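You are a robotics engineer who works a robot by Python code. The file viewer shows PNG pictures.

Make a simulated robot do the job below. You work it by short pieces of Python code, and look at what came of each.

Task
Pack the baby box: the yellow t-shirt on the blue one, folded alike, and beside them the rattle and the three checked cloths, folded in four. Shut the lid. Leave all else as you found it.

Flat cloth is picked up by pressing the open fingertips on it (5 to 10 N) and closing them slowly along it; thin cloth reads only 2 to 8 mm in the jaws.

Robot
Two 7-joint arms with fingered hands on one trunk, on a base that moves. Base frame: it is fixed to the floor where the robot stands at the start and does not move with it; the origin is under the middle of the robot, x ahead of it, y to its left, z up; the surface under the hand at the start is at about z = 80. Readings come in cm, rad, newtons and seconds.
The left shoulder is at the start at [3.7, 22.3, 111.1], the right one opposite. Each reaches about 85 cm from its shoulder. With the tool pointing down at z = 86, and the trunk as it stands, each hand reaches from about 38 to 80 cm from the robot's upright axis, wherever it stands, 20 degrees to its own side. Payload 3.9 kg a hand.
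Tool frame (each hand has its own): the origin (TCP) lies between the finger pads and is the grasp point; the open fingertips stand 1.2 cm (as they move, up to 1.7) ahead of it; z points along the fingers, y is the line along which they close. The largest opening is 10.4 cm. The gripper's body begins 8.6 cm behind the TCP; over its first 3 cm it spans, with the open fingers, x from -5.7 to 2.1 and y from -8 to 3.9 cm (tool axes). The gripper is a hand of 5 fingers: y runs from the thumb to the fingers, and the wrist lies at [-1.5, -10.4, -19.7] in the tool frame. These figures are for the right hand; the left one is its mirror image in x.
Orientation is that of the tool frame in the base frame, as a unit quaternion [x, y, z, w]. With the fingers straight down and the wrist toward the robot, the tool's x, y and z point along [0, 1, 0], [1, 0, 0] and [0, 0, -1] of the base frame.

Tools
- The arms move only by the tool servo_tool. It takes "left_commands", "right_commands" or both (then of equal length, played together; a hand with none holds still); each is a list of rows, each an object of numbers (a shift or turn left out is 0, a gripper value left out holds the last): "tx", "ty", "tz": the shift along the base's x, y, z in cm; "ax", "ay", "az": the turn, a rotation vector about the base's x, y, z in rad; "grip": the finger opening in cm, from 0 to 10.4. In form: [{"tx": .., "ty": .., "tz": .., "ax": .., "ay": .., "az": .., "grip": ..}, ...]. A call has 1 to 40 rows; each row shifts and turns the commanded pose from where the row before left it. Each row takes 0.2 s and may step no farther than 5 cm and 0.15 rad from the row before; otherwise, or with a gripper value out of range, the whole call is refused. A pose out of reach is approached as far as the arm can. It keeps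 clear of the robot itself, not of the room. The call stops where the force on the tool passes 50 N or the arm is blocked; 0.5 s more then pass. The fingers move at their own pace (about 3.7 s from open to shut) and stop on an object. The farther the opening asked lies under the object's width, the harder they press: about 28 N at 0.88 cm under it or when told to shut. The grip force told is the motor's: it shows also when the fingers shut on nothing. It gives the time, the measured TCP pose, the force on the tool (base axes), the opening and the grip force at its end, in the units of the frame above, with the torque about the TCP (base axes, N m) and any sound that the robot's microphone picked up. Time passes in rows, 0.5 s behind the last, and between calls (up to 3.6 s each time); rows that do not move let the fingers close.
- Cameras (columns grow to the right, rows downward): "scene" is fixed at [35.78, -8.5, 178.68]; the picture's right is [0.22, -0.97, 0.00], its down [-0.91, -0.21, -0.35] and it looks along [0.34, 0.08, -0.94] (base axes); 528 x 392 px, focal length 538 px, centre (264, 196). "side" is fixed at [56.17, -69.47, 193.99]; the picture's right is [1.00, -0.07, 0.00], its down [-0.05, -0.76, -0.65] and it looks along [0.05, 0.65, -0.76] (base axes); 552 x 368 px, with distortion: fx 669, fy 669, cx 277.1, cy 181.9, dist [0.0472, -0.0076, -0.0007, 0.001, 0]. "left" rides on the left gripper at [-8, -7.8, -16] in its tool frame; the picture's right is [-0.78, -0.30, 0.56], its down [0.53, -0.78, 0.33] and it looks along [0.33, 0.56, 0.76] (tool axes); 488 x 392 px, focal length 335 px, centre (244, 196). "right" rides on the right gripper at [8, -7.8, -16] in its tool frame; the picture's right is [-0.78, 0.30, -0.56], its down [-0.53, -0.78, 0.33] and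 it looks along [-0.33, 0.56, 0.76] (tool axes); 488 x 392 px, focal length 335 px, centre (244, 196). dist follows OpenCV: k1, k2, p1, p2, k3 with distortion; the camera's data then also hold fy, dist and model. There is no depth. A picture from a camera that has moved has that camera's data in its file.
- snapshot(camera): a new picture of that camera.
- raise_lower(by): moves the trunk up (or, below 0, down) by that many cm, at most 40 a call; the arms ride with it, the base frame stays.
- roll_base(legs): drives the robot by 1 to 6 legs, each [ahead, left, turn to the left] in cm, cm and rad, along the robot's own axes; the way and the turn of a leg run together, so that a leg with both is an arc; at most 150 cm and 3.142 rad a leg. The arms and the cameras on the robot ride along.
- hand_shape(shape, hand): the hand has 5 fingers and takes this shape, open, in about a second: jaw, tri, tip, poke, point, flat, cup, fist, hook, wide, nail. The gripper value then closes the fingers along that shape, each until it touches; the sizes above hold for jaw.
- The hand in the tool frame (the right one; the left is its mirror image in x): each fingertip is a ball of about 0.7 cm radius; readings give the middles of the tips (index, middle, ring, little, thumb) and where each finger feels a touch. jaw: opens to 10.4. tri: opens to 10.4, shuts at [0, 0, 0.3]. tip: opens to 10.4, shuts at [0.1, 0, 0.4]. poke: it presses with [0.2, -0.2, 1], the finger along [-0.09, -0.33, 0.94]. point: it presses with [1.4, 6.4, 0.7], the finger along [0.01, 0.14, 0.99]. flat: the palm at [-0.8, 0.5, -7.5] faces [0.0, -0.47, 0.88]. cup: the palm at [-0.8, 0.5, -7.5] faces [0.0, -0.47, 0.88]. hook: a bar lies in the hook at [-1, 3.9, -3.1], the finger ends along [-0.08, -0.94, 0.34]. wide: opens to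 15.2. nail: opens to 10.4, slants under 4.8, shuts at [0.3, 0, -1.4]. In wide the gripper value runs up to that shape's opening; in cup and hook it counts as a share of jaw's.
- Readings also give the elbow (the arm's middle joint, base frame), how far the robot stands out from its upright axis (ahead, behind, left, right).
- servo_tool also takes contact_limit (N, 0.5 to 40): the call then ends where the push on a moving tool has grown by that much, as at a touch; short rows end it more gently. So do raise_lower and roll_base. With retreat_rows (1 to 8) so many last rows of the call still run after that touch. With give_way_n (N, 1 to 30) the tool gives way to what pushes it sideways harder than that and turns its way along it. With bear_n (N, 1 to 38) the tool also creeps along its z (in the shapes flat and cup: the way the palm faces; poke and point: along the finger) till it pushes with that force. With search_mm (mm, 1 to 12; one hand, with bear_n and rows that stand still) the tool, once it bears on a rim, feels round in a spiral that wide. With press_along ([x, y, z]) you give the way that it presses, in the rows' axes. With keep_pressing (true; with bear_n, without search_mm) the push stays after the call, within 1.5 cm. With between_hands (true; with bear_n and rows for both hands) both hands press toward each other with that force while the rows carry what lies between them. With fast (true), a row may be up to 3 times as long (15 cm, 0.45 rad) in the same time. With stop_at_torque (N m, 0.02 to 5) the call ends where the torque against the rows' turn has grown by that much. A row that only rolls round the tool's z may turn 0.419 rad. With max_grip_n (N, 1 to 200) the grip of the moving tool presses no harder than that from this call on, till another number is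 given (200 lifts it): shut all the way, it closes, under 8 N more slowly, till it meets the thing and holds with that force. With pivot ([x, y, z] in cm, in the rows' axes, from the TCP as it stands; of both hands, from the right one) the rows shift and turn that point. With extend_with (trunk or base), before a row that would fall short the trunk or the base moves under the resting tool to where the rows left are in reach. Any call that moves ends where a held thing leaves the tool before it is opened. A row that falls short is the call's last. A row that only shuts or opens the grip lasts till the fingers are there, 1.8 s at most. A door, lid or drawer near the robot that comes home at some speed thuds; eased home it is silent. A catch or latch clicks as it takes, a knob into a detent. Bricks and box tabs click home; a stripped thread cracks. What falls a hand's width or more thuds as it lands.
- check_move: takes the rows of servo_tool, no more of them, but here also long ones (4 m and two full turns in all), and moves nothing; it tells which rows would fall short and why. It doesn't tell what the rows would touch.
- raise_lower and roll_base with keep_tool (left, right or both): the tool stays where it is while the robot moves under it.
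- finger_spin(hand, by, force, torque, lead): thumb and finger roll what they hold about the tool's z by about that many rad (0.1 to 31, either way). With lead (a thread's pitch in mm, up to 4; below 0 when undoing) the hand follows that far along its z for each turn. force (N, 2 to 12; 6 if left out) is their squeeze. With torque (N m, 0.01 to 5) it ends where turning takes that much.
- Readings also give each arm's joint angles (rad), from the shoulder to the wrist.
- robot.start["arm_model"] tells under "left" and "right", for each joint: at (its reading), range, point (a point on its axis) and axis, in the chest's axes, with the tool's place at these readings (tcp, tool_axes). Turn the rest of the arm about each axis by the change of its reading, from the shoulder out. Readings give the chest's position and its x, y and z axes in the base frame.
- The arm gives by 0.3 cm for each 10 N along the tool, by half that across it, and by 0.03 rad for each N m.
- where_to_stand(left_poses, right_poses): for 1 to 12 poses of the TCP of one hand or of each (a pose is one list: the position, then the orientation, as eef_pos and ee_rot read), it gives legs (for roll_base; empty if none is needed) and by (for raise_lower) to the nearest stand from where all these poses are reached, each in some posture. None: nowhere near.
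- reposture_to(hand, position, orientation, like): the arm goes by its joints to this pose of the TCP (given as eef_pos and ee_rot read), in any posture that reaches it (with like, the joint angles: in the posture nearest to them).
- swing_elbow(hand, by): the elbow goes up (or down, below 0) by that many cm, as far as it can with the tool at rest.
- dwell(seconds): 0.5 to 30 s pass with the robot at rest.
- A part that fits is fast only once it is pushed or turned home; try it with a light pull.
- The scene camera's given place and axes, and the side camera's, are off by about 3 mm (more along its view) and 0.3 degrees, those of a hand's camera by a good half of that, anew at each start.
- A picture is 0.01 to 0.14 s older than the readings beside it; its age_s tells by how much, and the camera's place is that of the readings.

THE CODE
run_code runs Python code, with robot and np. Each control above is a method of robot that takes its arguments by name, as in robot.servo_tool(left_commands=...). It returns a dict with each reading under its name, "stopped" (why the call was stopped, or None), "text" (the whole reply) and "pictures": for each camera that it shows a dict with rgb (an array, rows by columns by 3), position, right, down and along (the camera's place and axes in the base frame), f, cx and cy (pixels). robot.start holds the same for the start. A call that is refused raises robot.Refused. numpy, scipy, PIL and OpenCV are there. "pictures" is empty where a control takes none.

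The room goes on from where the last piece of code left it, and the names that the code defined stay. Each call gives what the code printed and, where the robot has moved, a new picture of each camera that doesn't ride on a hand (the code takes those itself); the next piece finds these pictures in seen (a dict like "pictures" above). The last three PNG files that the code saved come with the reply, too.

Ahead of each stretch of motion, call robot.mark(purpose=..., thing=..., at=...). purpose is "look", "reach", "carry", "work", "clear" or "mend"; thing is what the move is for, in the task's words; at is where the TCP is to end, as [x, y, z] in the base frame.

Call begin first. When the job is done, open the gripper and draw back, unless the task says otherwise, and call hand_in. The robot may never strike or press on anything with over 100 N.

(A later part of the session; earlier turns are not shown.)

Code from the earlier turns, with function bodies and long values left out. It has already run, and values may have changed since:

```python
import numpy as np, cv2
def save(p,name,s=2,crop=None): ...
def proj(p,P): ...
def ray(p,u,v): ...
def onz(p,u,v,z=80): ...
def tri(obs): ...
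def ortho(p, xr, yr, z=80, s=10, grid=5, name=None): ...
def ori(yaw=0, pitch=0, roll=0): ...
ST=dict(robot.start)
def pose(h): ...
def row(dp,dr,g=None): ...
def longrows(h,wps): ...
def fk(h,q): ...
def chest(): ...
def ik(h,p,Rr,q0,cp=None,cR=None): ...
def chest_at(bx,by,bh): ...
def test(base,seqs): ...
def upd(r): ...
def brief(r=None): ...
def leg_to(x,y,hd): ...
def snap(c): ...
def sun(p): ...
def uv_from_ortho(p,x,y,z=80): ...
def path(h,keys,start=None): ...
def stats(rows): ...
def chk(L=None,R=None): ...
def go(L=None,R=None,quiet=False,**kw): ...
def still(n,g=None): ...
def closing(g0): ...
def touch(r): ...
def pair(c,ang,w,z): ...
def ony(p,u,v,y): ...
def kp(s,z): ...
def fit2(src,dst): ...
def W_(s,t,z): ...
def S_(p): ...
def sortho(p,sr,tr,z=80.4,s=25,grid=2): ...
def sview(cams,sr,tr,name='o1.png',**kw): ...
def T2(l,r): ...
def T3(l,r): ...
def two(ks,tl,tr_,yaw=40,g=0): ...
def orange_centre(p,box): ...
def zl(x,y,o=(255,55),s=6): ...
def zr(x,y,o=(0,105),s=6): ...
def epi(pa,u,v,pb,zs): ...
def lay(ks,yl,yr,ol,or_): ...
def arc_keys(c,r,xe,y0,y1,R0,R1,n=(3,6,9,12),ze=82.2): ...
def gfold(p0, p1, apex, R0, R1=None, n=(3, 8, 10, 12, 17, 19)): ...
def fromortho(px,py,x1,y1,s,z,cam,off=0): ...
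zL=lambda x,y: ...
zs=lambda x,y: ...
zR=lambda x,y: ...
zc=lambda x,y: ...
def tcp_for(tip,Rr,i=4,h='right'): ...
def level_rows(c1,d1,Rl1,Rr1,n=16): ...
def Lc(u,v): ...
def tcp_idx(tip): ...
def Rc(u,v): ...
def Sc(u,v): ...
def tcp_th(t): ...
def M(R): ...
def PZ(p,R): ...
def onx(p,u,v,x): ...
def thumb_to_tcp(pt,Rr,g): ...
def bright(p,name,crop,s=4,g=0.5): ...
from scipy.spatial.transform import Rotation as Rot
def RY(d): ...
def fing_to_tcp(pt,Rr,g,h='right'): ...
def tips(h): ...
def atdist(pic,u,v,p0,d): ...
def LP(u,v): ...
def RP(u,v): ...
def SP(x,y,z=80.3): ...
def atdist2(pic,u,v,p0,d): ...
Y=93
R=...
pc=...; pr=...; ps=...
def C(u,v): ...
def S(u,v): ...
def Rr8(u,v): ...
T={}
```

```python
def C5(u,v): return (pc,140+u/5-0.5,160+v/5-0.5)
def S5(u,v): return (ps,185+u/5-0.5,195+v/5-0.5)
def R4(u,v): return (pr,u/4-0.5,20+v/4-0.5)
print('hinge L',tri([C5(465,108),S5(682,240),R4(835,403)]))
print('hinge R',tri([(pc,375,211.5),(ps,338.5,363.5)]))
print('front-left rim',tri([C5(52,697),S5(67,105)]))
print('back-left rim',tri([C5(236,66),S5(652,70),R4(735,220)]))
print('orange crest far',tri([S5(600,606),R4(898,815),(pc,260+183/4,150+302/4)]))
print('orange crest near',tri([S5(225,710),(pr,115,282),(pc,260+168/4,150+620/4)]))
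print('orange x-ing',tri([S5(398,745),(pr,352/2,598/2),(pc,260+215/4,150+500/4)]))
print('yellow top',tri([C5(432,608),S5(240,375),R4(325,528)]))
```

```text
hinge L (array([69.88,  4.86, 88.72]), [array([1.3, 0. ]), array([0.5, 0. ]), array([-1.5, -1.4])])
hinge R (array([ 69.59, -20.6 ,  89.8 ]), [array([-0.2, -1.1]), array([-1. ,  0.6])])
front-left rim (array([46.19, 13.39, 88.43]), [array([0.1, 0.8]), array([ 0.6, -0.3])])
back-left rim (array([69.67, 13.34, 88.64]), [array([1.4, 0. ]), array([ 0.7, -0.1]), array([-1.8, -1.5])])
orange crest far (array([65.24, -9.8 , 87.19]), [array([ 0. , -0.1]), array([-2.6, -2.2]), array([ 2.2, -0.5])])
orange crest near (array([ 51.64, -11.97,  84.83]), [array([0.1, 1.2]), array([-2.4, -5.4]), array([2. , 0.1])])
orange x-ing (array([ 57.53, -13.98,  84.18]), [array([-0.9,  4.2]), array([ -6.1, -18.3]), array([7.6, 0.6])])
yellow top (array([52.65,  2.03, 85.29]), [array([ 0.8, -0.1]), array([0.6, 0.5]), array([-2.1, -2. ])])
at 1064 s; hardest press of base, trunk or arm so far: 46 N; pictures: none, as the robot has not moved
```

```python
H=np.array([69.8,-8.0,88.55]); TH0=100.7
R0=ori(0,14,25)
def lidpose(th,r=24.35,d=0.2,lag=58):
    t=np.radians(th); u=np.array([-np.cos(t),0,np.sin(t)]); n=np.array([np.sin(t),0,np.cos(t)])
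    Rr=RY(-lag*(TH0-th)/TH0)*R0
    return H+r*u+d*n-M(Rr)@np.array([0,0,0.35]),Rr
g0,_=lidpose(TH0,d=0.0); z0=M(R0)[:,2]; print(g0,M(R0))
app=[(7,[60,-16,113],ori(14,16,18),3.4),(11,[69,-11.5,117],ori(2,16,25),3.5),(13,g0-4*z0,R0,3.5),(17,g0,R0,3.2)]
arc=[(17+k,*lidpose(TH0*(1-k/20)),0.3) for k in range(1,21)]
chk(None,path('right',app+arc))
cp=np.array(ST['chest position']); cR=np.array(ST['chest axes']).T; q=np.array(ST['right_joint angles'])
for _,P,Rr,_g in app+arc[3::4]:
    q,ep,er,pts=ik('right',np.array(P,float),Rr,q,cp,cR); print(np.array(P).round(1),q,round(ep,2),pts[3],pts[5])
```

```text
[ 74.24  -8.14 112.78] [[-0.    0.97  0.24]
 [ 0.91 -0.1   0.41]
 [ 0.42  0.22 -0.88]]
R (37, np.float64(2.98), np.float64(0.257))
['every row is in reach']
[ 60 -16 113] [ 1.03  0.35 -0.18  1.82  0.72 -1.28  0.78] 0.0 [ 31.13 -40.14  94.26] [ 44.88 -31.08 119.7 ]
[ 69.  -11.5 117. ] [ 1.22  0.16 -0.26  1.47  0.39 -1.14  0.96] 0.0 [ 34.33 -33.27  98.9 ] [ 51.1  -23.85 122.31]
[ 73.3  -9.8 116.3] [ 1.66  0.03 -0.39  0.78  0.4  -1.31  0.66] 0.0 [ 36.33 -28.41 112.62] [ 58.35 -18.16 130.73]
[ 74.2  -8.1 112.8] [ 1.61  0.   -0.41  0.75  0.37 -1.24  0.67] 0.0 [ 36.23 -27.57 111.  ] [ 59.32 -16.52 127.22]
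[ 65.9  -8.1 112.9] [ 1.3   0.11 -0.45  1.48  0.24 -1.43  0.83] 0.0 [ 35.03 -31.06 101.02] [ 48.35 -16.51 124.03]
[ 57.8  -8.1 110.1] [ 1.04  0.17 -0.53  1.95  0.04 -1.45  0.93] 0.0 [ 31.53 -33.7   93.46] [ 38.36 -16.51 117.47]
[ 51.1  -8.1 104.6] [ 0.74  0.26 -0.68  2.22 -0.29 -1.29  1.04] 0.0 [ 25.14 -37.11  86.45] [ 30.62 -16.51 107.99]
[46.7 -8.1 97.3] [ 0.43  0.36 -0.83  2.23 -0.82 -0.98  1.32] 0.0 [ 16.65 -41.54  82.11] [ 25.99 -16.51  96.43]
[45.1 -8.1 88.8] [ 0.37  0.48 -1.06  1.97 -1.47 -0.98  1.94] 0.0 [ 14.95 -45.08  82.66] [ 25.   -16.52  83.84]
at 1064 s; hardest press of base, trunk or arm so far: 46 N; pictures: scene, side
```

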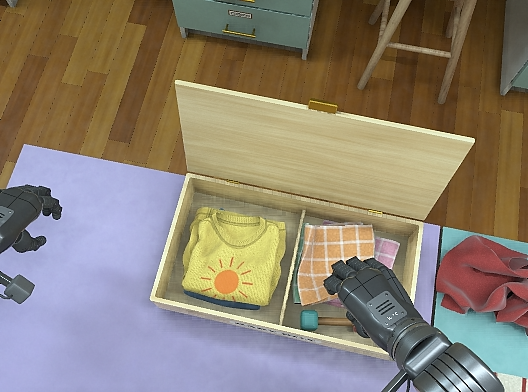

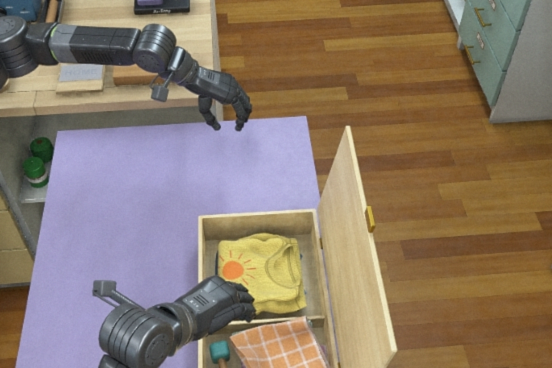

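```python
for dz in (6,10,14):
  for lag in (44,):
    q=np.array(ST['right_joint angles']); cp2=cp+np.array([0,0,dz]); print('dz',dz,'lag',lag)
    seq=[(np.array([55,-17,101+dz*1.0]),ori(30,15,8))]+[(np.array(P,float),Rr) for _,P,Rr,_g in app]+[lidpose(TH0*(1-k/20),lag=lag) for k in range(1,21)]
    for j,(P,Rr) in enumerate(seq):
        q,ep,er,pts=ik('right',P,Rr,q,cp2,cR)
        if j in (1,3,4,12,16,20,24): print(P.round(1),q,round(ep,2),'elb',pts[3],'mid',pts[4],'wr',pts[5])
```

```text
dz 6 lag 44
[ 60. -16. 113.] [ 0.86  0.32 -0.14  1.85  0.69 -1.19  0.7 ] 0.0 elb [ 28.09 -39.77  96.02] mid [ 34.64 -37.19 102.94] wr [ 44.88 -31.08 119.7 ]
[ 73.3  -9.8 116.3] [ 1.48  0.03 -0.34  0.93  0.33 -1.3   0.66] 0.0 elb [ 36.14 -28.7  113.02] mid [ 44.2  -25.5  117.74] wr [ 58.35 -18.16 130.73]
[ 74.2  -8.1 112.8] [ 1.44  0.01 -0.36  0.88  0.3  -1.21  0.67] 0.0 elb [ 35.82 -27.79 111.76] mid [ 44.21 -24.37 115.69] wr [ 59.32 -16.52 127.22]
[ 57.8  -8.1 110.1] [ 0.91  0.14 -0.49  1.94  0.02 -1.42  0.89] 0.0 elb [ 29.01 -32.98  96.03] mid [ 33.48 -27.48 102.91] wr [ 39.2  -16.51 119.34]
[ 51.1  -8.1 104.7] [ 0.61  0.21 -0.62  2.18 -0.26 -1.27  0.99] 0.0 elb [ 21.93 -36.13  89.89] mid [ 26.04 -29.48  95.93] wr [ 31.36 -16.51 110.98]
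[46.8 -8.1 97.3] [ 0.3   0.28 -0.73  2.19 -0.68 -0.95  1.2 ] 0.0 elb [ 12.78 -39.58  86.21] mid [ 17.87 -31.88  89.73] wr [ 26.25 -16.51 100.52]
[45.2 -8.1 88.9] [ 0.1   0.29 -0.75  1.95 -1.33 -0.68  1.75] 0.0 elb [  6.8  -40.91  85.39] mid [ 12.82 -33.09  85.22] wr [ 24.42 -16.51  88.93]
dz 10 lag 44
[ 60. -16. 113.] [ 0.76  0.31 -0.13  1.85  0.68 -1.12  0.65] 0.0 elb [ 25.9  -39.69  97.71] mid [ 33.08 -37.13 103.98] wr [ 44.88 -31.08 119.7 ]
[ 73.3  -9.8 116.3] [ 1.38  0.03 -0.32  0.99  0.28 -1.27  0.65] 0.0 elb [ 35.56 -28.7  113.77] mid [ 43.77 -25.46 118.21] wr [ 58.35 -18.16 130.73]
[ 74.2  -8.1 112.8] [ 1.35  0.   -0.34  0.92  0.26 -1.17  0.66] 0.0 elb [ 35.17 -27.76 112.78] mid [ 43.72 -24.32 116.33] wr [ 59.32 -16.52 127.22]
[ 57.8  -8.1 110.1] [ 0.79  0.12 -0.47  1.94 -0.04 -1.33  0.86] 0.0 elb [ 26.31 -32.66  97.17] mid [ 31.56 -27.26 103.55] wr [ 39.2  -16.51 119.34]
[ 51.1  -8.1 104.7] [ 0.48  0.18 -0.59  2.15 -0.33 -1.13  0.96] 0.0 elb [ 18.05 -35.67  91.64] mid [ 23.28 -29.2   96.95] wr [ 31.36 -16.51 110.98]
[46.8 -8.1 97.3] [ 0.15  0.2  -0.64  2.11 -0.77 -0.76  1.2 ] 0.0 elb [  8.15 -37.88  88.94] mid [ 14.54 -30.78  91.46] wr [ 26.25 -16.51 100.52]
[45.2 -8.1 88.9] [ 0.02  0.22 -0.67  1.83 -1.58 -0.57  1.96] 0.0 elb [  4.05 -38.95  88.84] mid [ 10.75 -31.81  87.52] wr [ 24.42 -16.52  88.93]
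dz 14 lag 44
[ 60. -16. 113.] [ 0.67  0.29 -0.12  1.84  0.68 -1.03  0.59] 0.0 elb [ 23.68 -39.54  99.77] mid [ 31.49 -37.03 105.27] wr [ 44.88 -31.09 119.7 ]
[ 73.3  -9.8 116.3] [ 1.29  0.02 -0.29  1.03  0.24 -1.23  0.64] 0.0 elb [ 34.72 -28.53 114.86] mid [ 43.14 -25.31 118.89] wr [ 58.35 -18.16 130.73]
[ 74.2  -8.1 112.8] [ 1.27 -0.01 -0.3   0.95  0.22 -1.12  0.65] 0.0 elb [ 34.31 -27.57 114.15] mid [ 43.06 -24.15 117.21] wr [ 59.32 -16.52 127.22]
[ 57.8  -8.1 110.1] [ 0.67  0.08 -0.44  1.92 -0.09 -1.22  0.82] 0.0 elb [ 23.37 -32.12  98.74] mid [ 29.47 -26.88 104.48] wr [ 39.2  -16.51 119.34]
[ 51.1  -8.1 104.7] [ 0.35  0.13 -0.54  2.09 -0.39 -0.98  0.93] 0.0 elb [ 14.11 -34.74  93.99] mid [ 20.46 -28.59  98.4 ] wr [ 31.36 -16.51 110.98]
[46.8 -8.1 97.3] [ 0.02  0.08 -0.51  2.01 -0.85 -0.54  1.17] 0.0 elb [  3.44 -34.71  92.35] mid [ 11.12 -28.64  93.68] wr [ 26.25 -16.51 100.52]
[45.2 -8.1 88.9] [-0.    0.17 -0.63  1.69 -1.84 -0.55  2.21] 0.0 elb [  3.06 -37.69  92.64] mid [  9.92 -31.05  90.1 ] wr [ 24.42 -16.52  88.93]
at 1064 s; hardest press of base, trunk or arm so far: 46 N; pictures: none, as the robot has not moved
```

```python
for dz,seed in ((0,[1.7,0.3,-1.3,0.75,1.2,-1.3,0.6]),(0,[1.7,0.2,-1.0,0.75,0.9,-1.3,0.6]),(8,[1.55,0.25,-1.0,0.9,0.9,-1.3,0.6])):
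    q=np.array(seed); cp2=cp+np.array([0,0,dz]); print('dz',dz)
    seq=[lidpose(TH0*(1-k/20),lag=44) for k in range(0,21)]
    for j,(P,Rr) in enumerate(seq):
        q,ep,er,pts=ik('right',P,Rr,q,cp2,cR)
        if j%4==0: print(P.round(1),q,round(ep,2),'elb',pts[3],'mid',pts[4])
```

```text
dz 0
[ 74.4  -8.1 112.7] [ 1.82  0.2  -1.23  0.74  1.06 -1.02  0.93] 0.0 elb [ 36.19 -32.86 116.82] mid [ 44.56 -28.62 119.91]
[ 65.9  -8.1 112.9] [ 1.76  0.47 -1.27  1.45  0.79 -1.15  1.36] 0.0 elb [ 35.4  -41.55 114.44] mid [ 40.96 -34.12 117.83]
[ 57.8  -8.1 110.1] [ 1.67  0.59 -1.3   1.9   0.5  -1.3   1.64] 0.0 elb [ 34.28 -45.41 111.66] mid [ 37.19 -36.34 114.23]
[ 51.1  -8.1 104.7] [ 1.52  0.63 -1.42  2.21  0.13 -1.46  1.82] 0.0 elb [ 33.58 -46.53 107.42] mid [ 34.21 -36.73 108.48]
[46.8 -8.1 97.3] [ 1.33  0.61 -1.64  2.29 -0.37 -1.57  1.94] 0.0 elb [ 32.44 -46.16 101.67] mid [ 31.68 -36.35 100.79]
[45.2 -8.1 88.9] [ 1.15  0.57 -1.85  2.12 -0.81 -1.59  2.09] 0.0 elb [ 30.59 -45.22  96.43] mid [ 29.68 -35.94  93.2 ]
dz 0
[ 74.4  -8.1 112.7] [ 1.73  0.15 -0.94  0.74  0.82 -1.11  0.85] 0.0 elb [ 36.49 -31.54 114.44] mid [ 44.8  -27.54 117.97]
[ 65.9  -8.1 112.9] [ 1.57  0.39 -0.97  1.45  0.63 -1.28  1.2 ] 0.0 elb [ 36.07 -39.18 109.4 ] mid [ 41.45 -32.39 114.15]
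[ 57.8  -8.1 110.1] [ 1.43  0.5  -1.01  1.9   0.4  -1.4   1.42] 0.0 elb [ 34.62 -43.01 105.35] mid [ 37.43 -34.63 109.76]
[ 51.1  -8.1 104.7] [ 1.26  0.56 -1.13  2.21  0.05 -1.48  1.58] 0.0 elb [ 32.58 -44.93 100.52] mid [ 33.51 -35.61 103.66]
[46.8 -8.1 97.3] [ 1.05  0.59 -1.35  2.29 -0.44 -1.47  1.71] 0.0 elb [ 29.32 -46.16  95.06] mid [ 29.5  -36.36  96.18]
[45.2 -8.1 88.9] [ 0.87  0.6  -1.55  2.12 -0.92 -1.4   1.93] 0.0 elb [ 25.94 -46.71  91.02] mid [ 26.41 -36.98  89.39]
dz 8
[ 74.4  -8.1 112.7] [ 1.55  0.2  -0.93  0.89  0.72 -1.05  0.93] 0.0 elb [ 36.6  -33.35 116.7 ] mid [ 44.88 -28.72 119.44]
[ 65.9  -8.1 112.9] [ 1.38  0.41 -0.95  1.53  0.49 -1.21  1.24] 0.0 elb [ 35.08 -40.04 111.71] mid [ 40.75 -32.92 115.55]
[ 57.8  -8.1 110.1] [ 1.21  0.51 -1.    1.94  0.21 -1.32  1.44] 0.0 elb [ 32.62 -43.49 107.2 ] mid [ 36.04 -34.93 110.74]
[ 51.1  -8.1 104.7] [ 1.    0.56 -1.13  2.17 -0.2  -1.36  1.58] 0.0 elb [ 29.07 -45.39 102.08] mid [ 31.02 -35.98 104.36]
[46.8 -8.1 97.3] [ 0.78  0.58 -1.31  2.15 -0.69 -1.3   1.77] 0.0 elb [ 24.48 -46.61  97.47] mid [ 26.04 -36.86  97.52]
[45.2 -8.1 88.9] [ 0.65  0.55 -1.46  1.89 -1.14 -1.26  2.07] 0.0 elb [ 21.33 -46.13  94.59] mid [ 23.08 -36.85  91.68]
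at 1064 s; hardest press of base, trunk or arm so far: 46 N; pictures: none, as the robot has not moved
```

```python
robot.mark(purpose='reach',thing='lid of the baby box',at=[74.2,-8.1,112.8])
R=path('right',[(9,[62,-14,114.5],ori(12,16,19),3.4)])
if chk(None,R):
    go(None,R); print(ST['right_elbow'])
    pr2=snap('right'); ps=snap('side'); pc=snap('scene')
    save(pc,'scene.png',7,(280,200,425,350)); save(pr2,'right.png',2); save(ps,'side.png',6,(190,290,350,368))
```

```text
R (9, np.float64(1.97), np.float64(0.109))
['every row is in reach']
t=1066.4 stopped=None
left: p=[52.89, 30.75, 96.02] F=[-0.1, -0.2, -0.2] gap=3.01 gf=0.1 q=[1.61, 1.06, -1.38, 1.52, 1.36, -0.94, 0.24]
right: p=[61.95, -14.01, 114.53] F=[1.0, 1.7, 1.1] gap=3.45 gf=0.1 q=[1.1, 0.32, -0.25, 1.74, 0.65, -1.26, 0.84]
[32.5, -39.0, 96.1]
at 1066 s; hardest press of base, trunk or arm so far: 46 N; pictures: scene, side, scene.png, right.png, side.png
```

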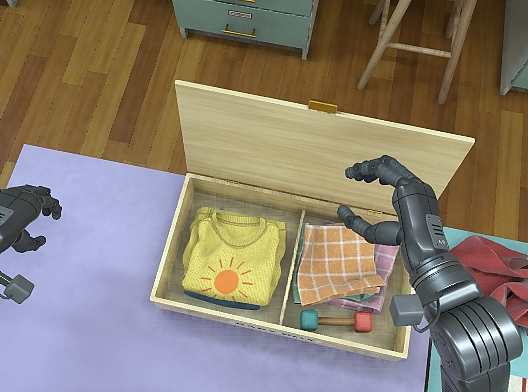

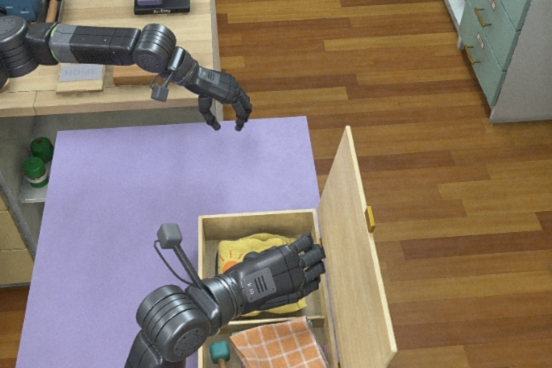

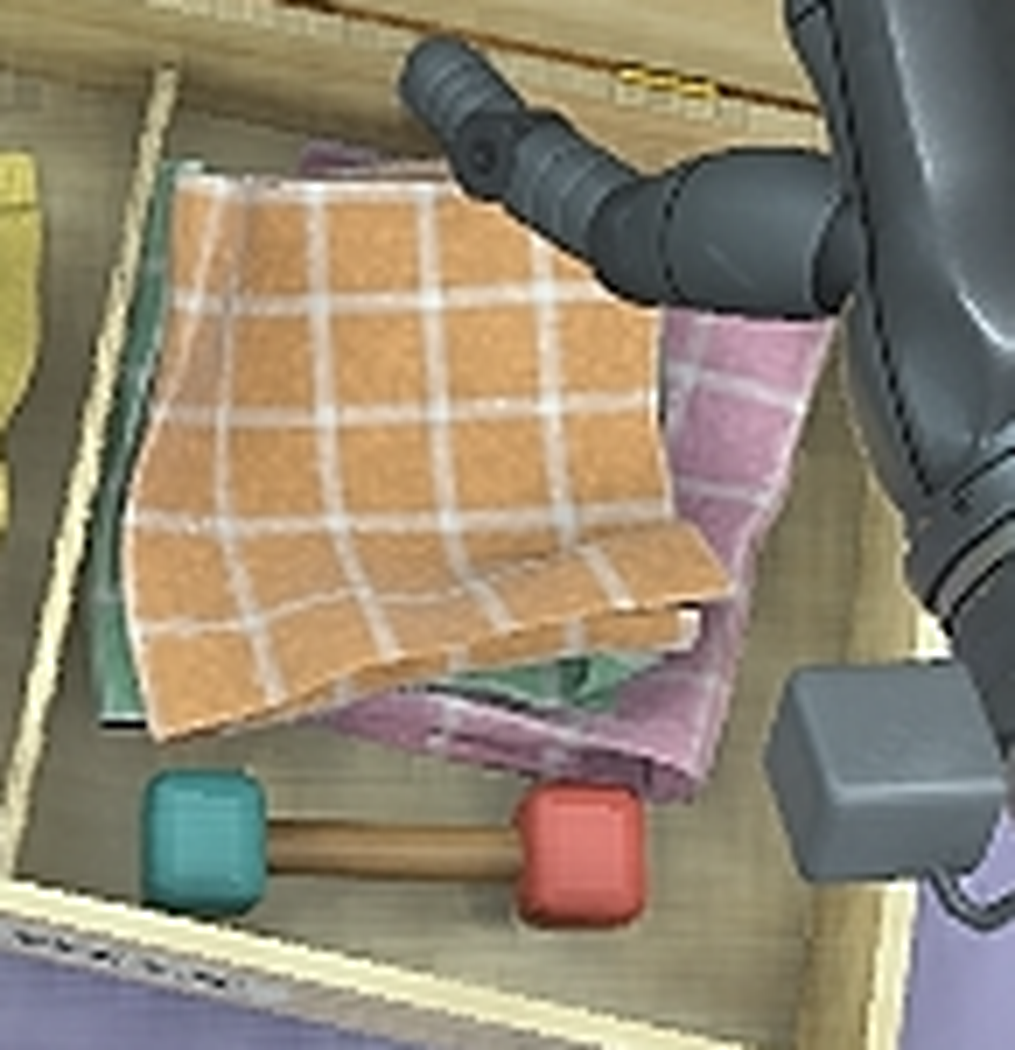

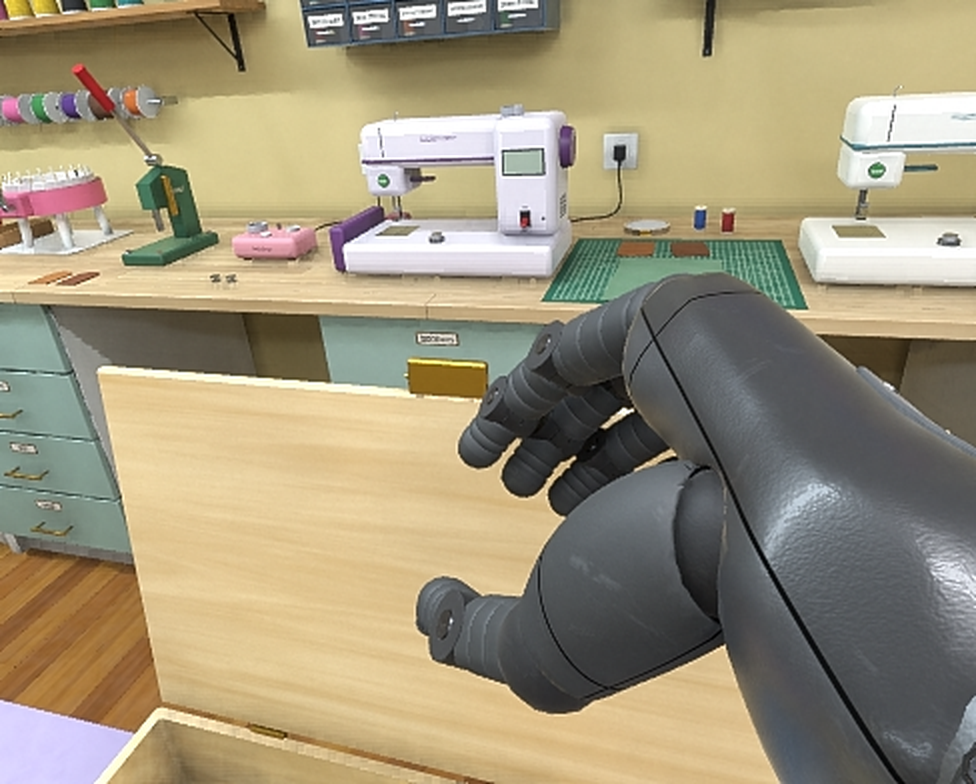

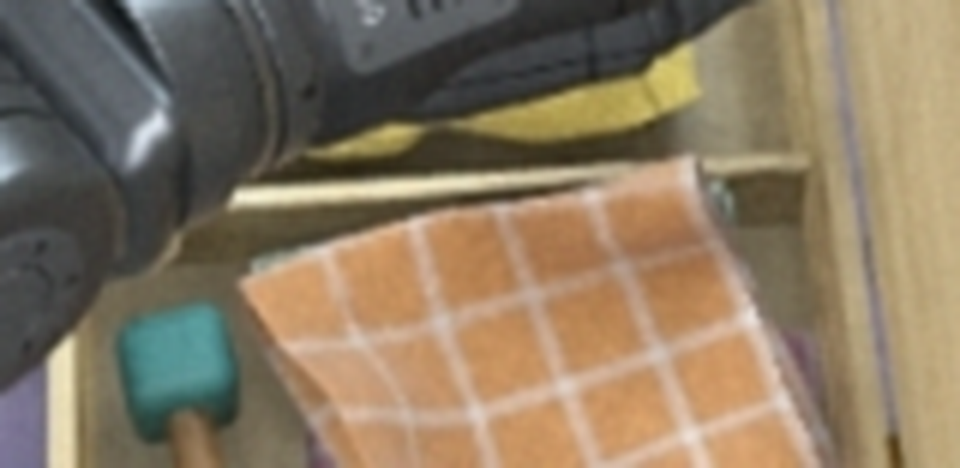

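```python
def C7(u,v): return (pc,280+u/7-0.5,200+v/7-0.5)
for nm,a_,b_ in (('top corner',(732,595),(470,765)),('top ridge',(690,522),(466,738)),('low corner',(698,645),(420,775)),('low2',(698,612),(443,762)),('hem valley',(672,515),(457,722)),('mid x',(443,520),(391,646)),('green corner',(665,658),(400,772)),('edge line2',(505,625),(385,680))):
    P,e=tri([C7(*a_),(pr,b_[0]/2-0.25,b_[1]/2-0.25)]); print(nm,P,np.abs(e).max().round(1))
bright(pr,'right.png',(100,210,290,392),6,0.9)
```

```text
top corner [ 57.66 -24.84  87.29] 3.5
top ridge [ 59.85 -24.09  84.89] 4.3
low corner [ 56.91 -24.57  84.47] 2.0
low2 [ 57.42 -24.34  85.81] 3.3
hem valley [ 60.04 -23.48  84.49] 2.3
mid x [ 59.18 -18.34  82.77] 4.3
green corner [ 56.65 -24.05  83.39] 2.7
edge line2 [ 56.13 -19.82  85.8 ] 3.5
at 1066 s; hardest press of base, trunk or arm so far: 46 N; pictures: right.png
```

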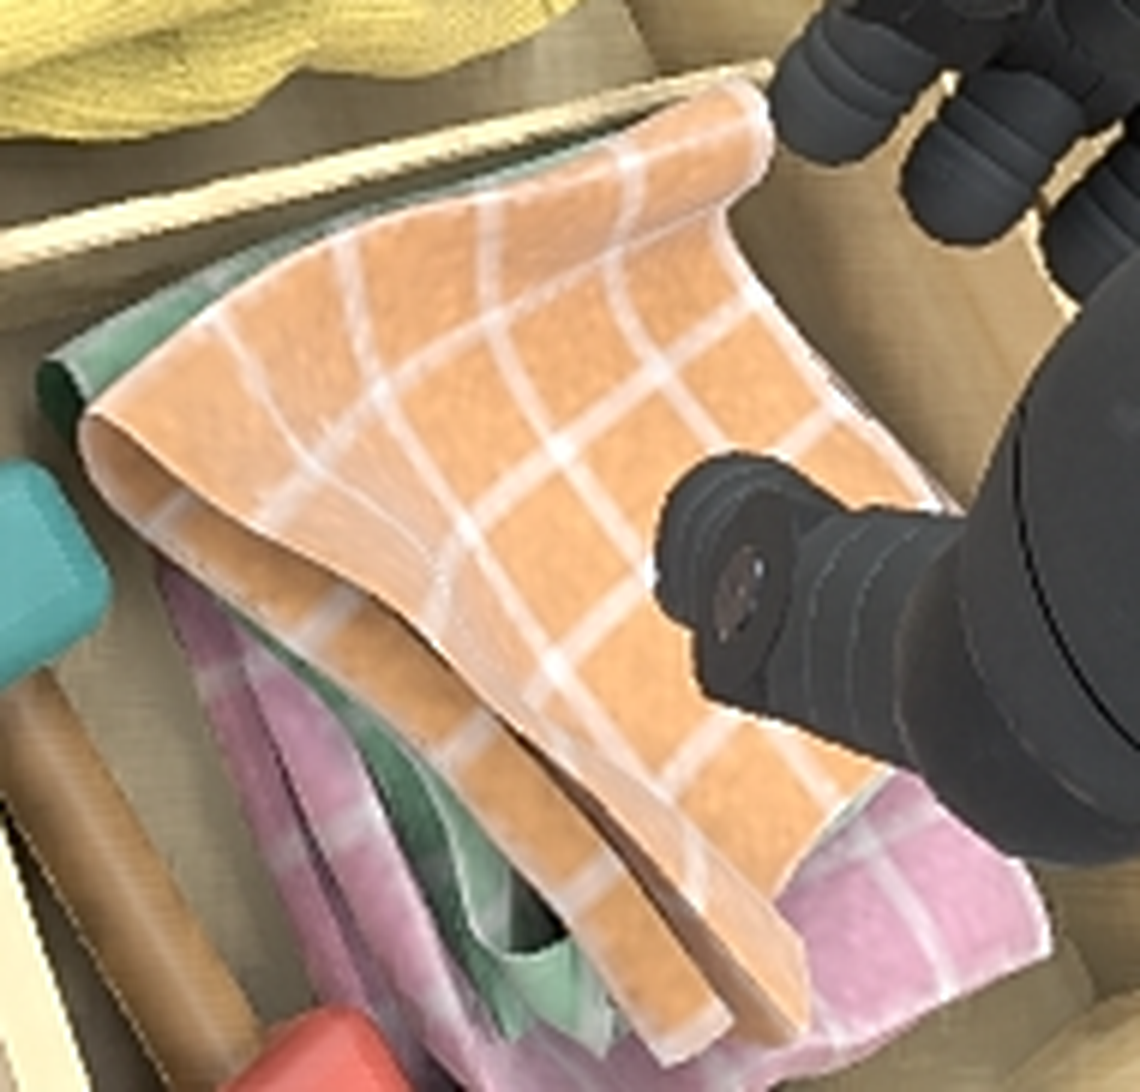

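```python
for k,(u,v) in (('lb',(409,393)),('lt',(408,363)),('rt',(486,366)),('rb',(486,397))):
    print(k,proj(pr2,T[k])[0]*2,(u,v))
R=path('right',[(4,[69.3,-11.3,117],ori(2,16,25),3.5),(7,g0-3.5*z0,R0,3.5)])
if chk(None,R):
    go(None,R); print(ST['right_elbow'])
    upd(robot.swing_elbow(hand='right',by=5.5)); brief(); print(ST['right_elbow'])
    pr=snap('right'); ps=snap('side'); pc=snap('scene')
    save(pr,'right.png',2); save(ps,'side.png',6,(300,140,420,260))
```

```text
lb [405.27 390.04] (409, 393)
lt [402.82 358.99] (408, 363)
rt [477.68 365.08] (486, 366)
rb [479.22 395.66] (486, 397)
R (7, np.float64(2.41), np.float64(0.171))
['every row is in reach']
Traceback (most recent call last):
  File "code308", line 5, in <module>
    go(None,R); print(ST['right_elbow'])
    ~~^^^^^^^^
  File "code9", line 31, in go
    r=upd(robot.servo_tool(**kw))
          ~~~~~~~~~~~~~~~~^^^^^^
Refused: row 5 steps farther than a row can; nothing moved
at 1066 s; hardest press of base, trunk or arm so far: 46 N; pictures: scene, side
```

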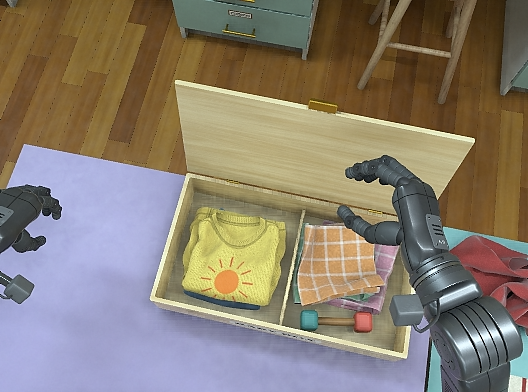

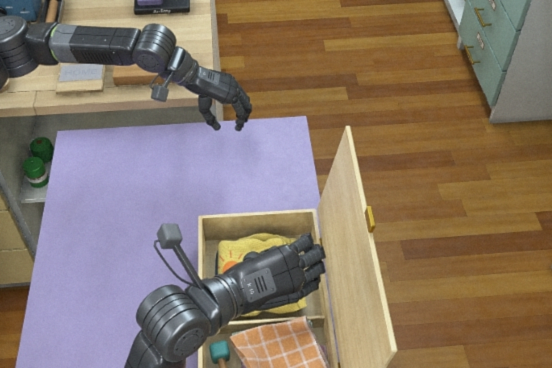

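```python
for r_ in R: print({k:round(v,3) for k,v in r_.items()})
print(M(ori(2,16,25))); print(M(R0)); print(M(pose('right')[1]))
```

```text
{'tx': 2.043, 'ty': 0.722, 'tz': 1.054, 'ax': 0.027, 'ay': 0.004, 'az': -0.044, 'grip': 3.5}
{'tx': 1.909, 'ty': 0.692, 'tz': 0.775, 'ax': 0.027, 'ay': 0.004, 'az': -0.044, 'grip': 3.5}
{'tx': 1.771, 'ty': 0.663, 'tz': 0.478, 'ax': 0.027, 'ay': 0.004, 'az': -0.044, 'grip': 3.5}
{'tx': 1.627, 'ty': 0.633, 'tz': 0.163, 'ax': 0.027, 'ay': 0.004, 'az': -0.044, 'grip': 3.5}
{'tx': 1.493, 'ty': 0.604, 'tz': -0.116, 'ax': -0.146, 'ay': 0.089, 'az': 0.009, 'grip': 3.5}
{'tx': 1.366, 'ty': 0.574, 'tz': -0.369, 'ax': -0.146, 'ay': 0.089, 'az': 0.009, 'grip': 3.5}
{'tx': 1.23, 'ty': 0.544, 'tz': -0.653, 'ax': -0.146, 'ay': 0.089, 'az': 0.009, 'grip': 3.5}
[[-0.14  0.88  0.45]
 [ 0.65 -0.26  0.72]
 [ 0.75  0.39 -0.53]]
[[-0.    0.97  0.24]
 [ 0.91 -0.1   0.41]
 [ 0.42  0.22 -0.88]]
[[-0.27  0.9   0.33]
 [ 0.69 -0.06  0.72]
 [ 0.68  0.42 -0.6 ]]
at 1066 s; hardest press of base, trunk or arm so far: 46 N; pictures: none, as the robot has not moved
```

```python
Rtab=R0
R0=Rot.from_matrix(np.array([[0,1,0],[1,0,0],[0,0,-1]],float))
print(M(ori(0,14,25))-M(Rtab))
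def lidpose(th,r=24.35,d=0.2,lag=44):
    t=np.radians(th); u=np.array([-np.cos(t),0,np.sin(t)]); n=np.array([np.sin(t),0,np.cos(t)])
    Rr=RY(-lag*(TH0-th)/TH0)*Rtab
    return H+r*u+d*n-M(Rr)@np.array([0,0,0.35]),Rr
H=np.array([69.8,-8.15,88.55])
g0,_=lidpose(TH0,d=0.0)
R=path('right',[(5,[69.3,-11.4,117],ori(3,18,29),3.5),(8,g0-3.5*z0,Rtab,3.5)])
if chk(None,R):
    go(None,R); print(ST['right_elbow'])
    upd(robot.swing_elbow(hand='right',by=5.5)); brief(); print(ST['right_elbow'])
    pr=snap('right'); ps=snap('side'); pc=snap('scene')
    save(pr,'right.png',2); save(ps,'side.png',6,(300,140,420,260))
```

```text
[[0. 0. 0.]
 [0. 0. 0.]
 [0. 0. 0.]]
R (8, np.float64(1.85), np.float64(0.073))
['every row is in reach']
t=1068.6 stopped=None
left: p=[52.88, 30.71, 96.05] F=[-0.1, -0.4, 0.0] gap=3.01 gf=0.1 q=[1.6, 1.06, -1.38, 1.52, 1.36, -0.94, 0.24]
right: p=[73.4, -9.78, 115.85] F=[0.9, 1.9, 1.1] gap=3.63 gf=0.0 q=[1.66, 0.1, -0.56, 0.81, 0.54, -1.28, 0.74]
[36.5, -30.5, 113.0]
t=1070.0 stopped=None
left: p=[52.86, 30.74, 96.03] F=[0.0, -0.2, 0.0] gap=3.01 gf=0.1 q=[1.61, 1.06, -1.38, 1.52, 1.36, -0.94, 0.24]
right: p=[73.37, -9.79, 115.88] F=[1.0, 1.7, 1.0] gap=3.63 gf=0.1 q=[1.87, 0.26, -1.24, 0.81, 1.09, -1.08, 0.94]
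[35.8, -35.0, 118.4]
at 1070 s; hardest press of base, trunk or arm so far: 46 N; pictures: scene, side, right.png, side.png
```

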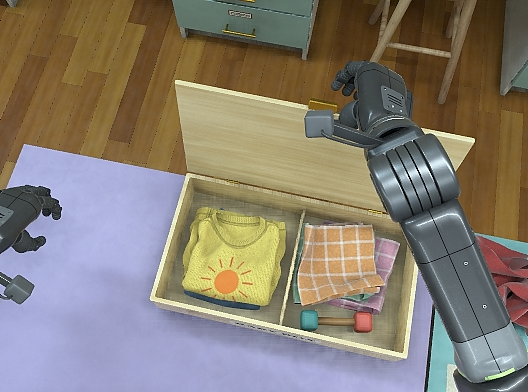

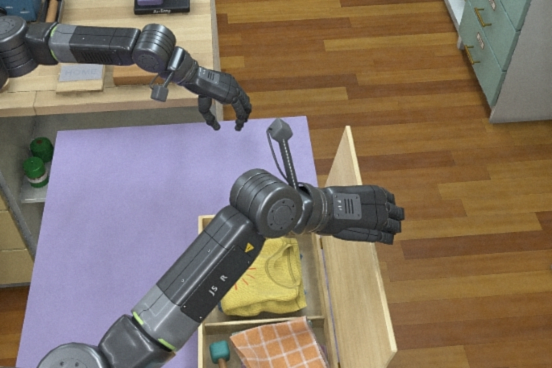

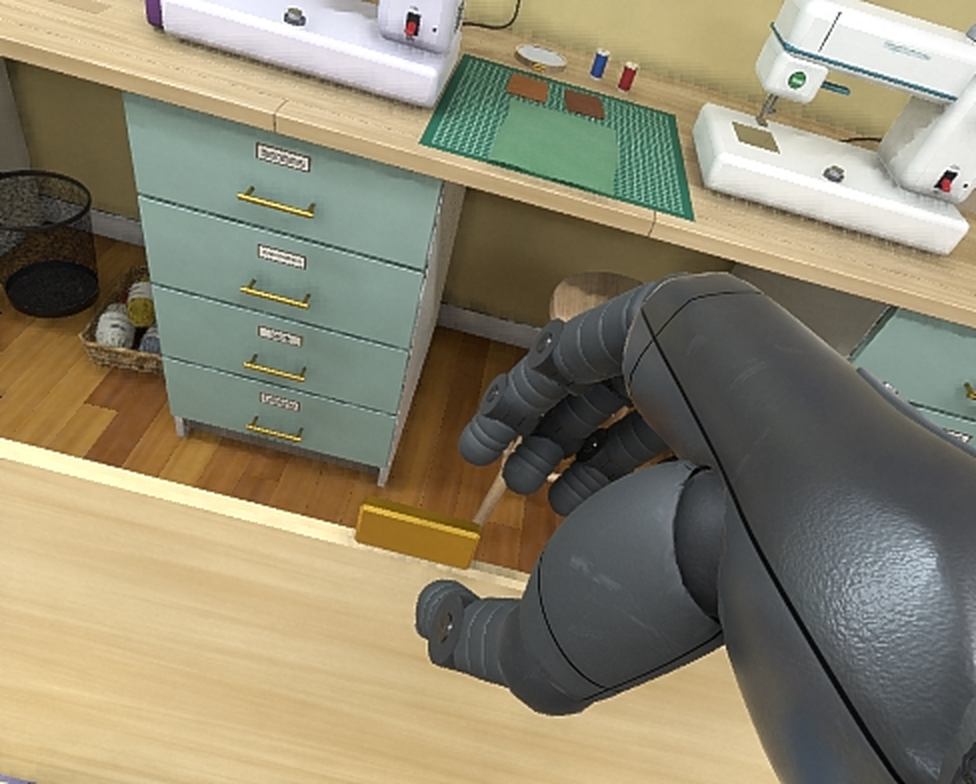

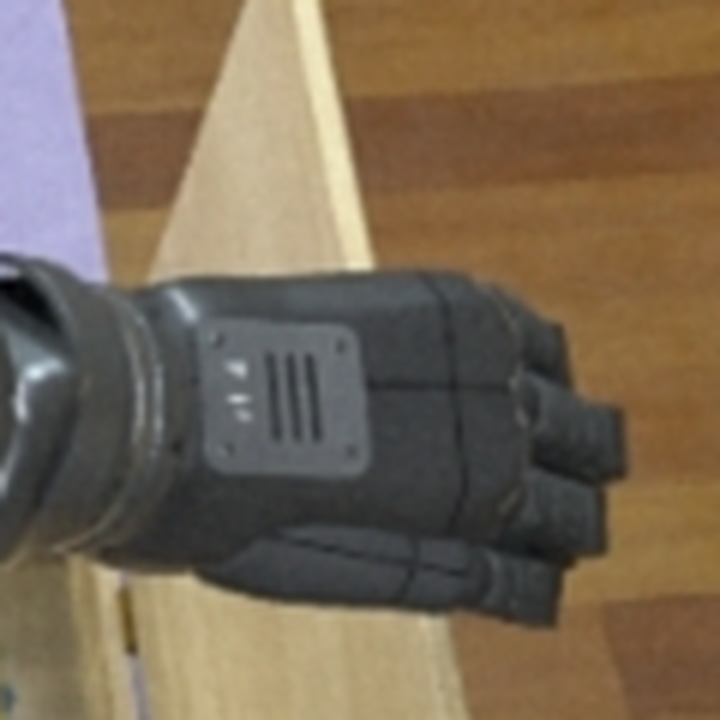

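```python
for k,a_,b_ in (('lb',(355,540),(409,393)),('lt',(362,506),(408,363)),('rt',(477,536),(486,366)),('rb',(468,568),(486,397))):
    P,e=tri([(pr,a_[0]/2-0.25,a_[1]/2-0.25),(pr2,b_[0]/2-0.25,b_[1]/2-0.25)]); print(k,P,np.abs(e).max().round(1),T[k],proj(pr,T[k])[0]*2)
print(tips('right'))
```

```text
lb [ 74.28  -6.4  111.69] 0.1 [ 74.18  -6.3  111.86] [351.23 538.22]
lt [ 74.66  -6.38 113.15] 0.0 [ 74.43  -6.26 113.43] [356.7  505.19]
rt [ 74.67 -10.33 113.22] 0.8 [ 74.43 -10.08 113.37] [470.57 536.46]
rb [ 74.3  -10.36 111.78] 0.5 [ 74.22 -10.11 111.86] [461.17 566.03]
[[ 75.84  -9.37 116.33]
 [ 75.85 -10.87 115.61]
 [ 75.7  -12.51 115.25]
 [ 75.66 -14.49 115.71]
 [ 70.99  -9.32 115.07]]
at 1070 s; hardest press of base, trunk or arm so far: 46 N; pictures: none, as the robot has not moved
```

```python
H=np.array([69.8,-8.2,88.5]); TH0=101.0
g0,_=lidpose(TH0,r=24.35,d=0.0)
go(None,path('right',[(5,g0,Rtab,2.6)]),quiet=True)
go(None,closing(2.6),max_grip_n=8)
print(tips('right'),ST['right_touch'])
pr=snap('right'); save(pr,'right.png',2)
```

```text
t=1074.1 stopped=None
left: p=[52.9, 30.75, 96.02] F=[-0.2, -0.3, 0.1] gap=3.01 gf=0.0 q=[1.61, 1.06, -1.38, 1.52, 1.36, -0.94, 0.24]
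right: p=[74.4, -8.25, 112.73] F=[1.3, 1.6, 1.8] gap=0.66 gf=7.7 q=[1.84, 0.22, -1.28, 0.77, 1.1, -1.01, 0.95]
[[ 75.54  -7.71 113.05]
 [ 75.49  -9.16 112.16]
 [ 75.5  -10.91 111.77]
 [ 75.02 -12.73 112.14]
 [ 73.79  -8.05 112.33]] [[0.55, 0.67, 0.08], [-1.04, 0.49, 0.24], [-2.79, 0.54, 0.03], [-4.53, 0.72, -0.85], [0.0, -0.37, 0.49]]
at 1074 s; hardest press of base, trunk or arm so far: 46 N; pictures: scene, side, right.png
```

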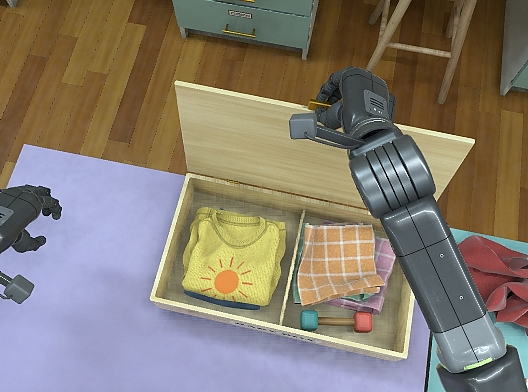

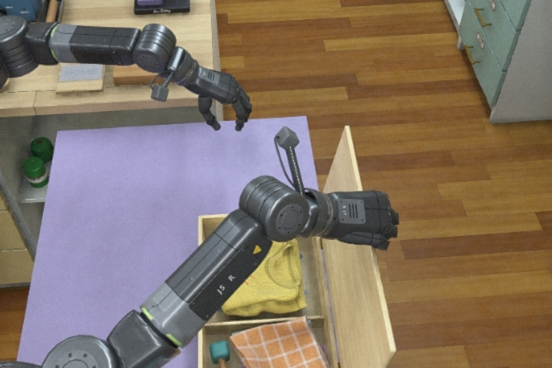

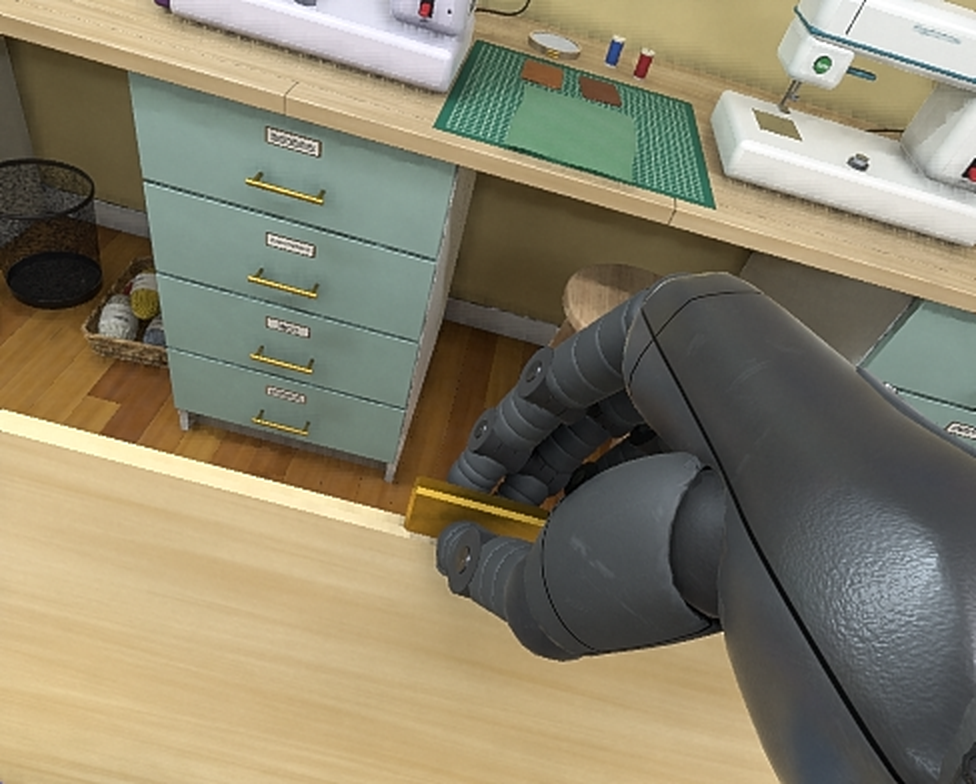

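```python
robot.mark(purpose='work',thing='lid of the baby box',at=[45.2,-8.3,88.9])
def lp(th): return lidpose(th,r=24.2+0.22*th/TH0,d=0.2+0.05*(1-th/TH0))
ths=[99,96,92,87,82,77,72,67,62,57,52,47,42,38,34,30]
R=path('right',[(k+1,*lp(t),0) for k,t in enumerate(ths)])
if chk(None,R):
    go(None,R)
    print(tips('right'),ST['right_touch'],ST['right_elbow'],ST['right_torque'])
    pr=snap('right'); ps=snap('side'); pl=snap('left')
    save(pr,'right.png',2); save(ps,'side.png',3,(100,130,400,368))
```

```text
R (16, np.float64(2.14), np.float64(0.038))
['every row is in reach']
t=1077.8 stopped=None
left: p=[52.87, 30.73, 96.06] F=[-0.1, -0.4, -0.1] gap=3.01 gf=0.0 q=[1.61, 1.06, -1.38, 1.52, 1.36, -0.94, 0.24]
right: p=[48.55, -8.44, 101.07] F=[-1.4, 0.3, 1.6] gap=0.44 gf=7.4 q=[1.51, 0.63, -1.61, 2.29, -0.1, -1.54, 1.95]
[[ 49.06  -7.88 101.68]
 [ 49.77  -9.37 101.03]
 [ 49.93 -11.02 100.98]
 [ 49.54 -12.89 101.05]
 [ 47.98  -8.33  99.96]] [None, [-1.18, 0.41, 0.63], [-2.71, 0.68, 0.13], [-4.55, 0.86, -0.46], [0.04, -0.74, 0.16]] [33.5, -46.7, 106.6] [-0.53, -0.05, -0.15]
at 1078 s; hardest press of base, trunk or arm so far: 46 N; pictures: scene, side, right.png, side.png
```

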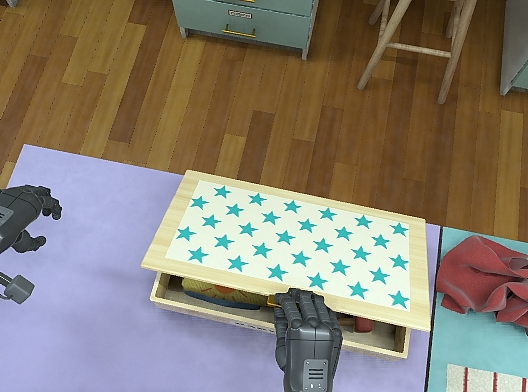

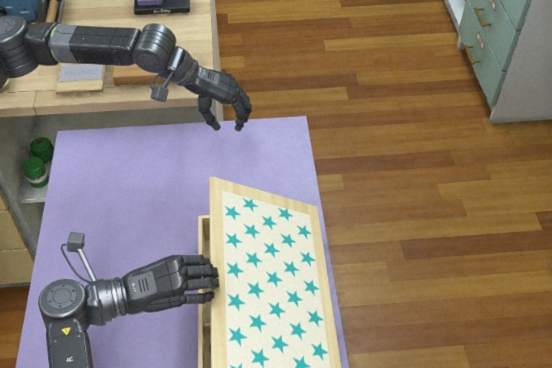

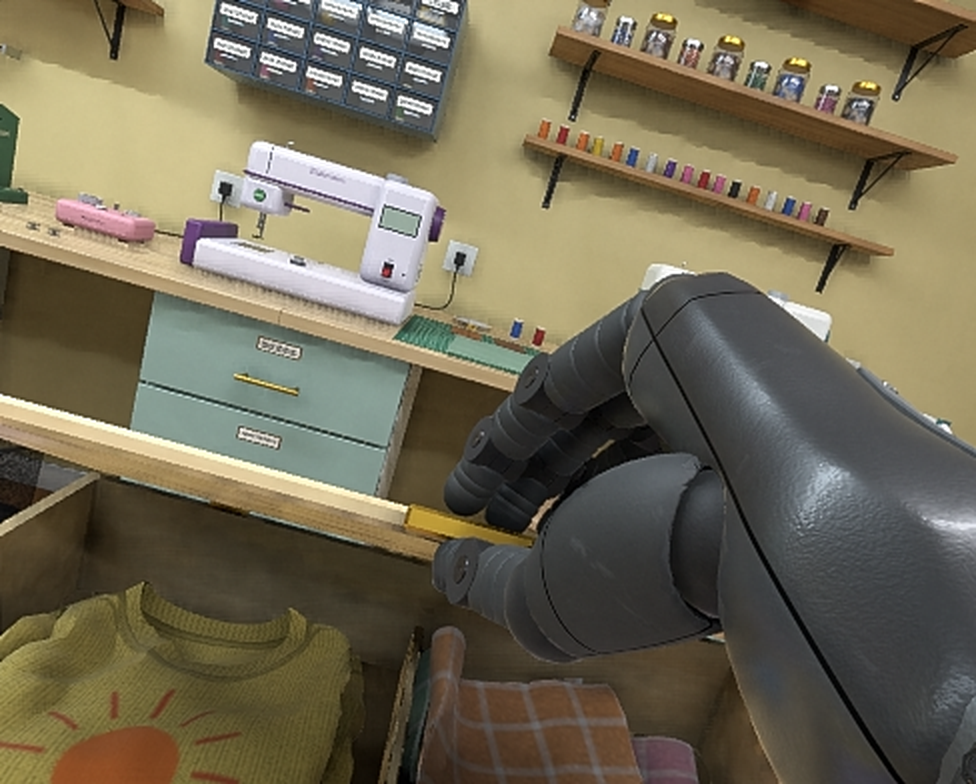

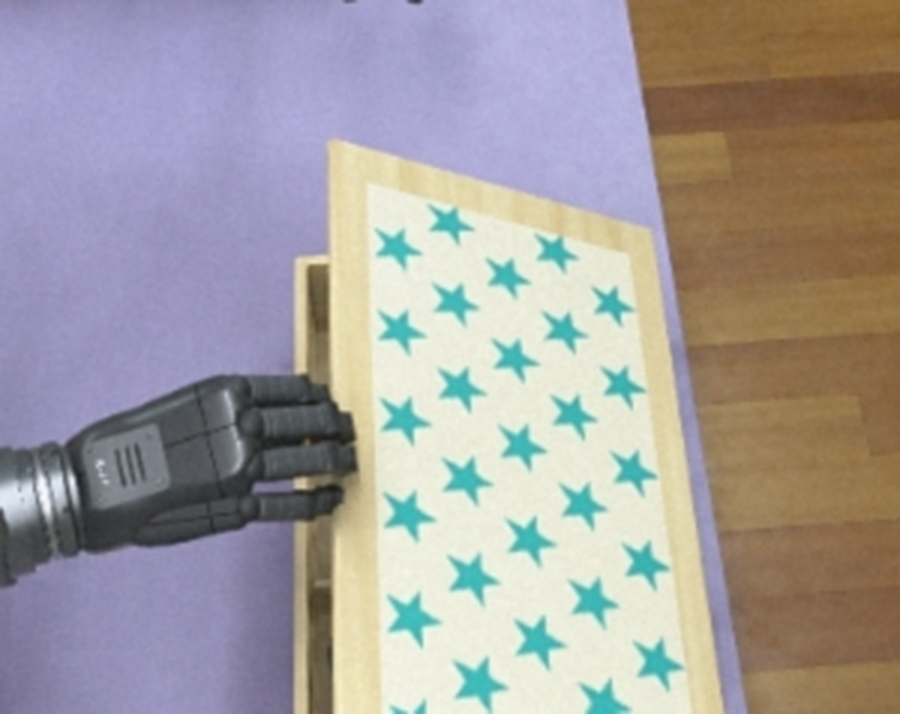

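```python
import inspect
print(pose('right'))
for t in (30,26,22,18,14,10,7,5,3.5,2,1,0):
    p,Rr=lp(t)
    print(t,np.round(p,2), np.round(M(Rr)[:,2],2) if callable(M) else '')
```

```text
(array([ 48.55,  -8.44, 101.07]), Rotation.from_matrix(array([[-0.22,  0.71,  0.67],
                            [ 0.91, -0.1 ,  0.4 ],
                            [ 0.35,  0.69, -0.63]])))
30 [ 48.67  -8.34 101.06] [ 0.66  0.41 -0.63]
26 [47.86 -8.34 99.56] [ 0.68  0.41 -0.61]
22 [47.16 -8.34 98.01] [ 0.7   0.41 -0.59]
18 [46.57 -8.34 96.42] [ 0.71  0.41 -0.57]
14 [46.09 -8.34 94.79] [ 0.73  0.41 -0.55]
10 [45.73 -8.34 93.13] [ 0.75  0.41 -0.52]
7 [45.53 -8.34 91.87] [ 0.76  0.41 -0.51]
5 [45.43 -8.34 91.03] [ 0.77  0.41 -0.49]
3.5 [45.38 -8.34 90.4 ] [ 0.77  0.41 -0.49]
2 [45.35 -8.34 89.76] [ 0.78  0.41 -0.48]
1 [45.33 -8.34 89.34] [ 0.78  0.41 -0.47]
0 [45.33 -8.34 88.91] [ 0.78  0.41 -0.46]
at 1078 s; hardest press of base, trunk or arm so far: 46 N; pictures: none, as the robot has not moved
```

```python
a=snap('side');b=snap('right');c=snap('left')
save(a,'side.png',2);save(b,'right.png',2);save(c,'left.png',2)
print(tips('right'))
```

```text
[[ 49.06  -7.88 101.68]
 [ 49.77  -9.37 101.03]
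 [ 49.93 -11.02 100.98]
 [ 49.54 -12.89 101.05]
 [ 47.98  -8.33  99.96]]
at 1078 s; hardest press of base, trunk or arm so far: 46 N; pictures: side.png, right.png, left.png
```

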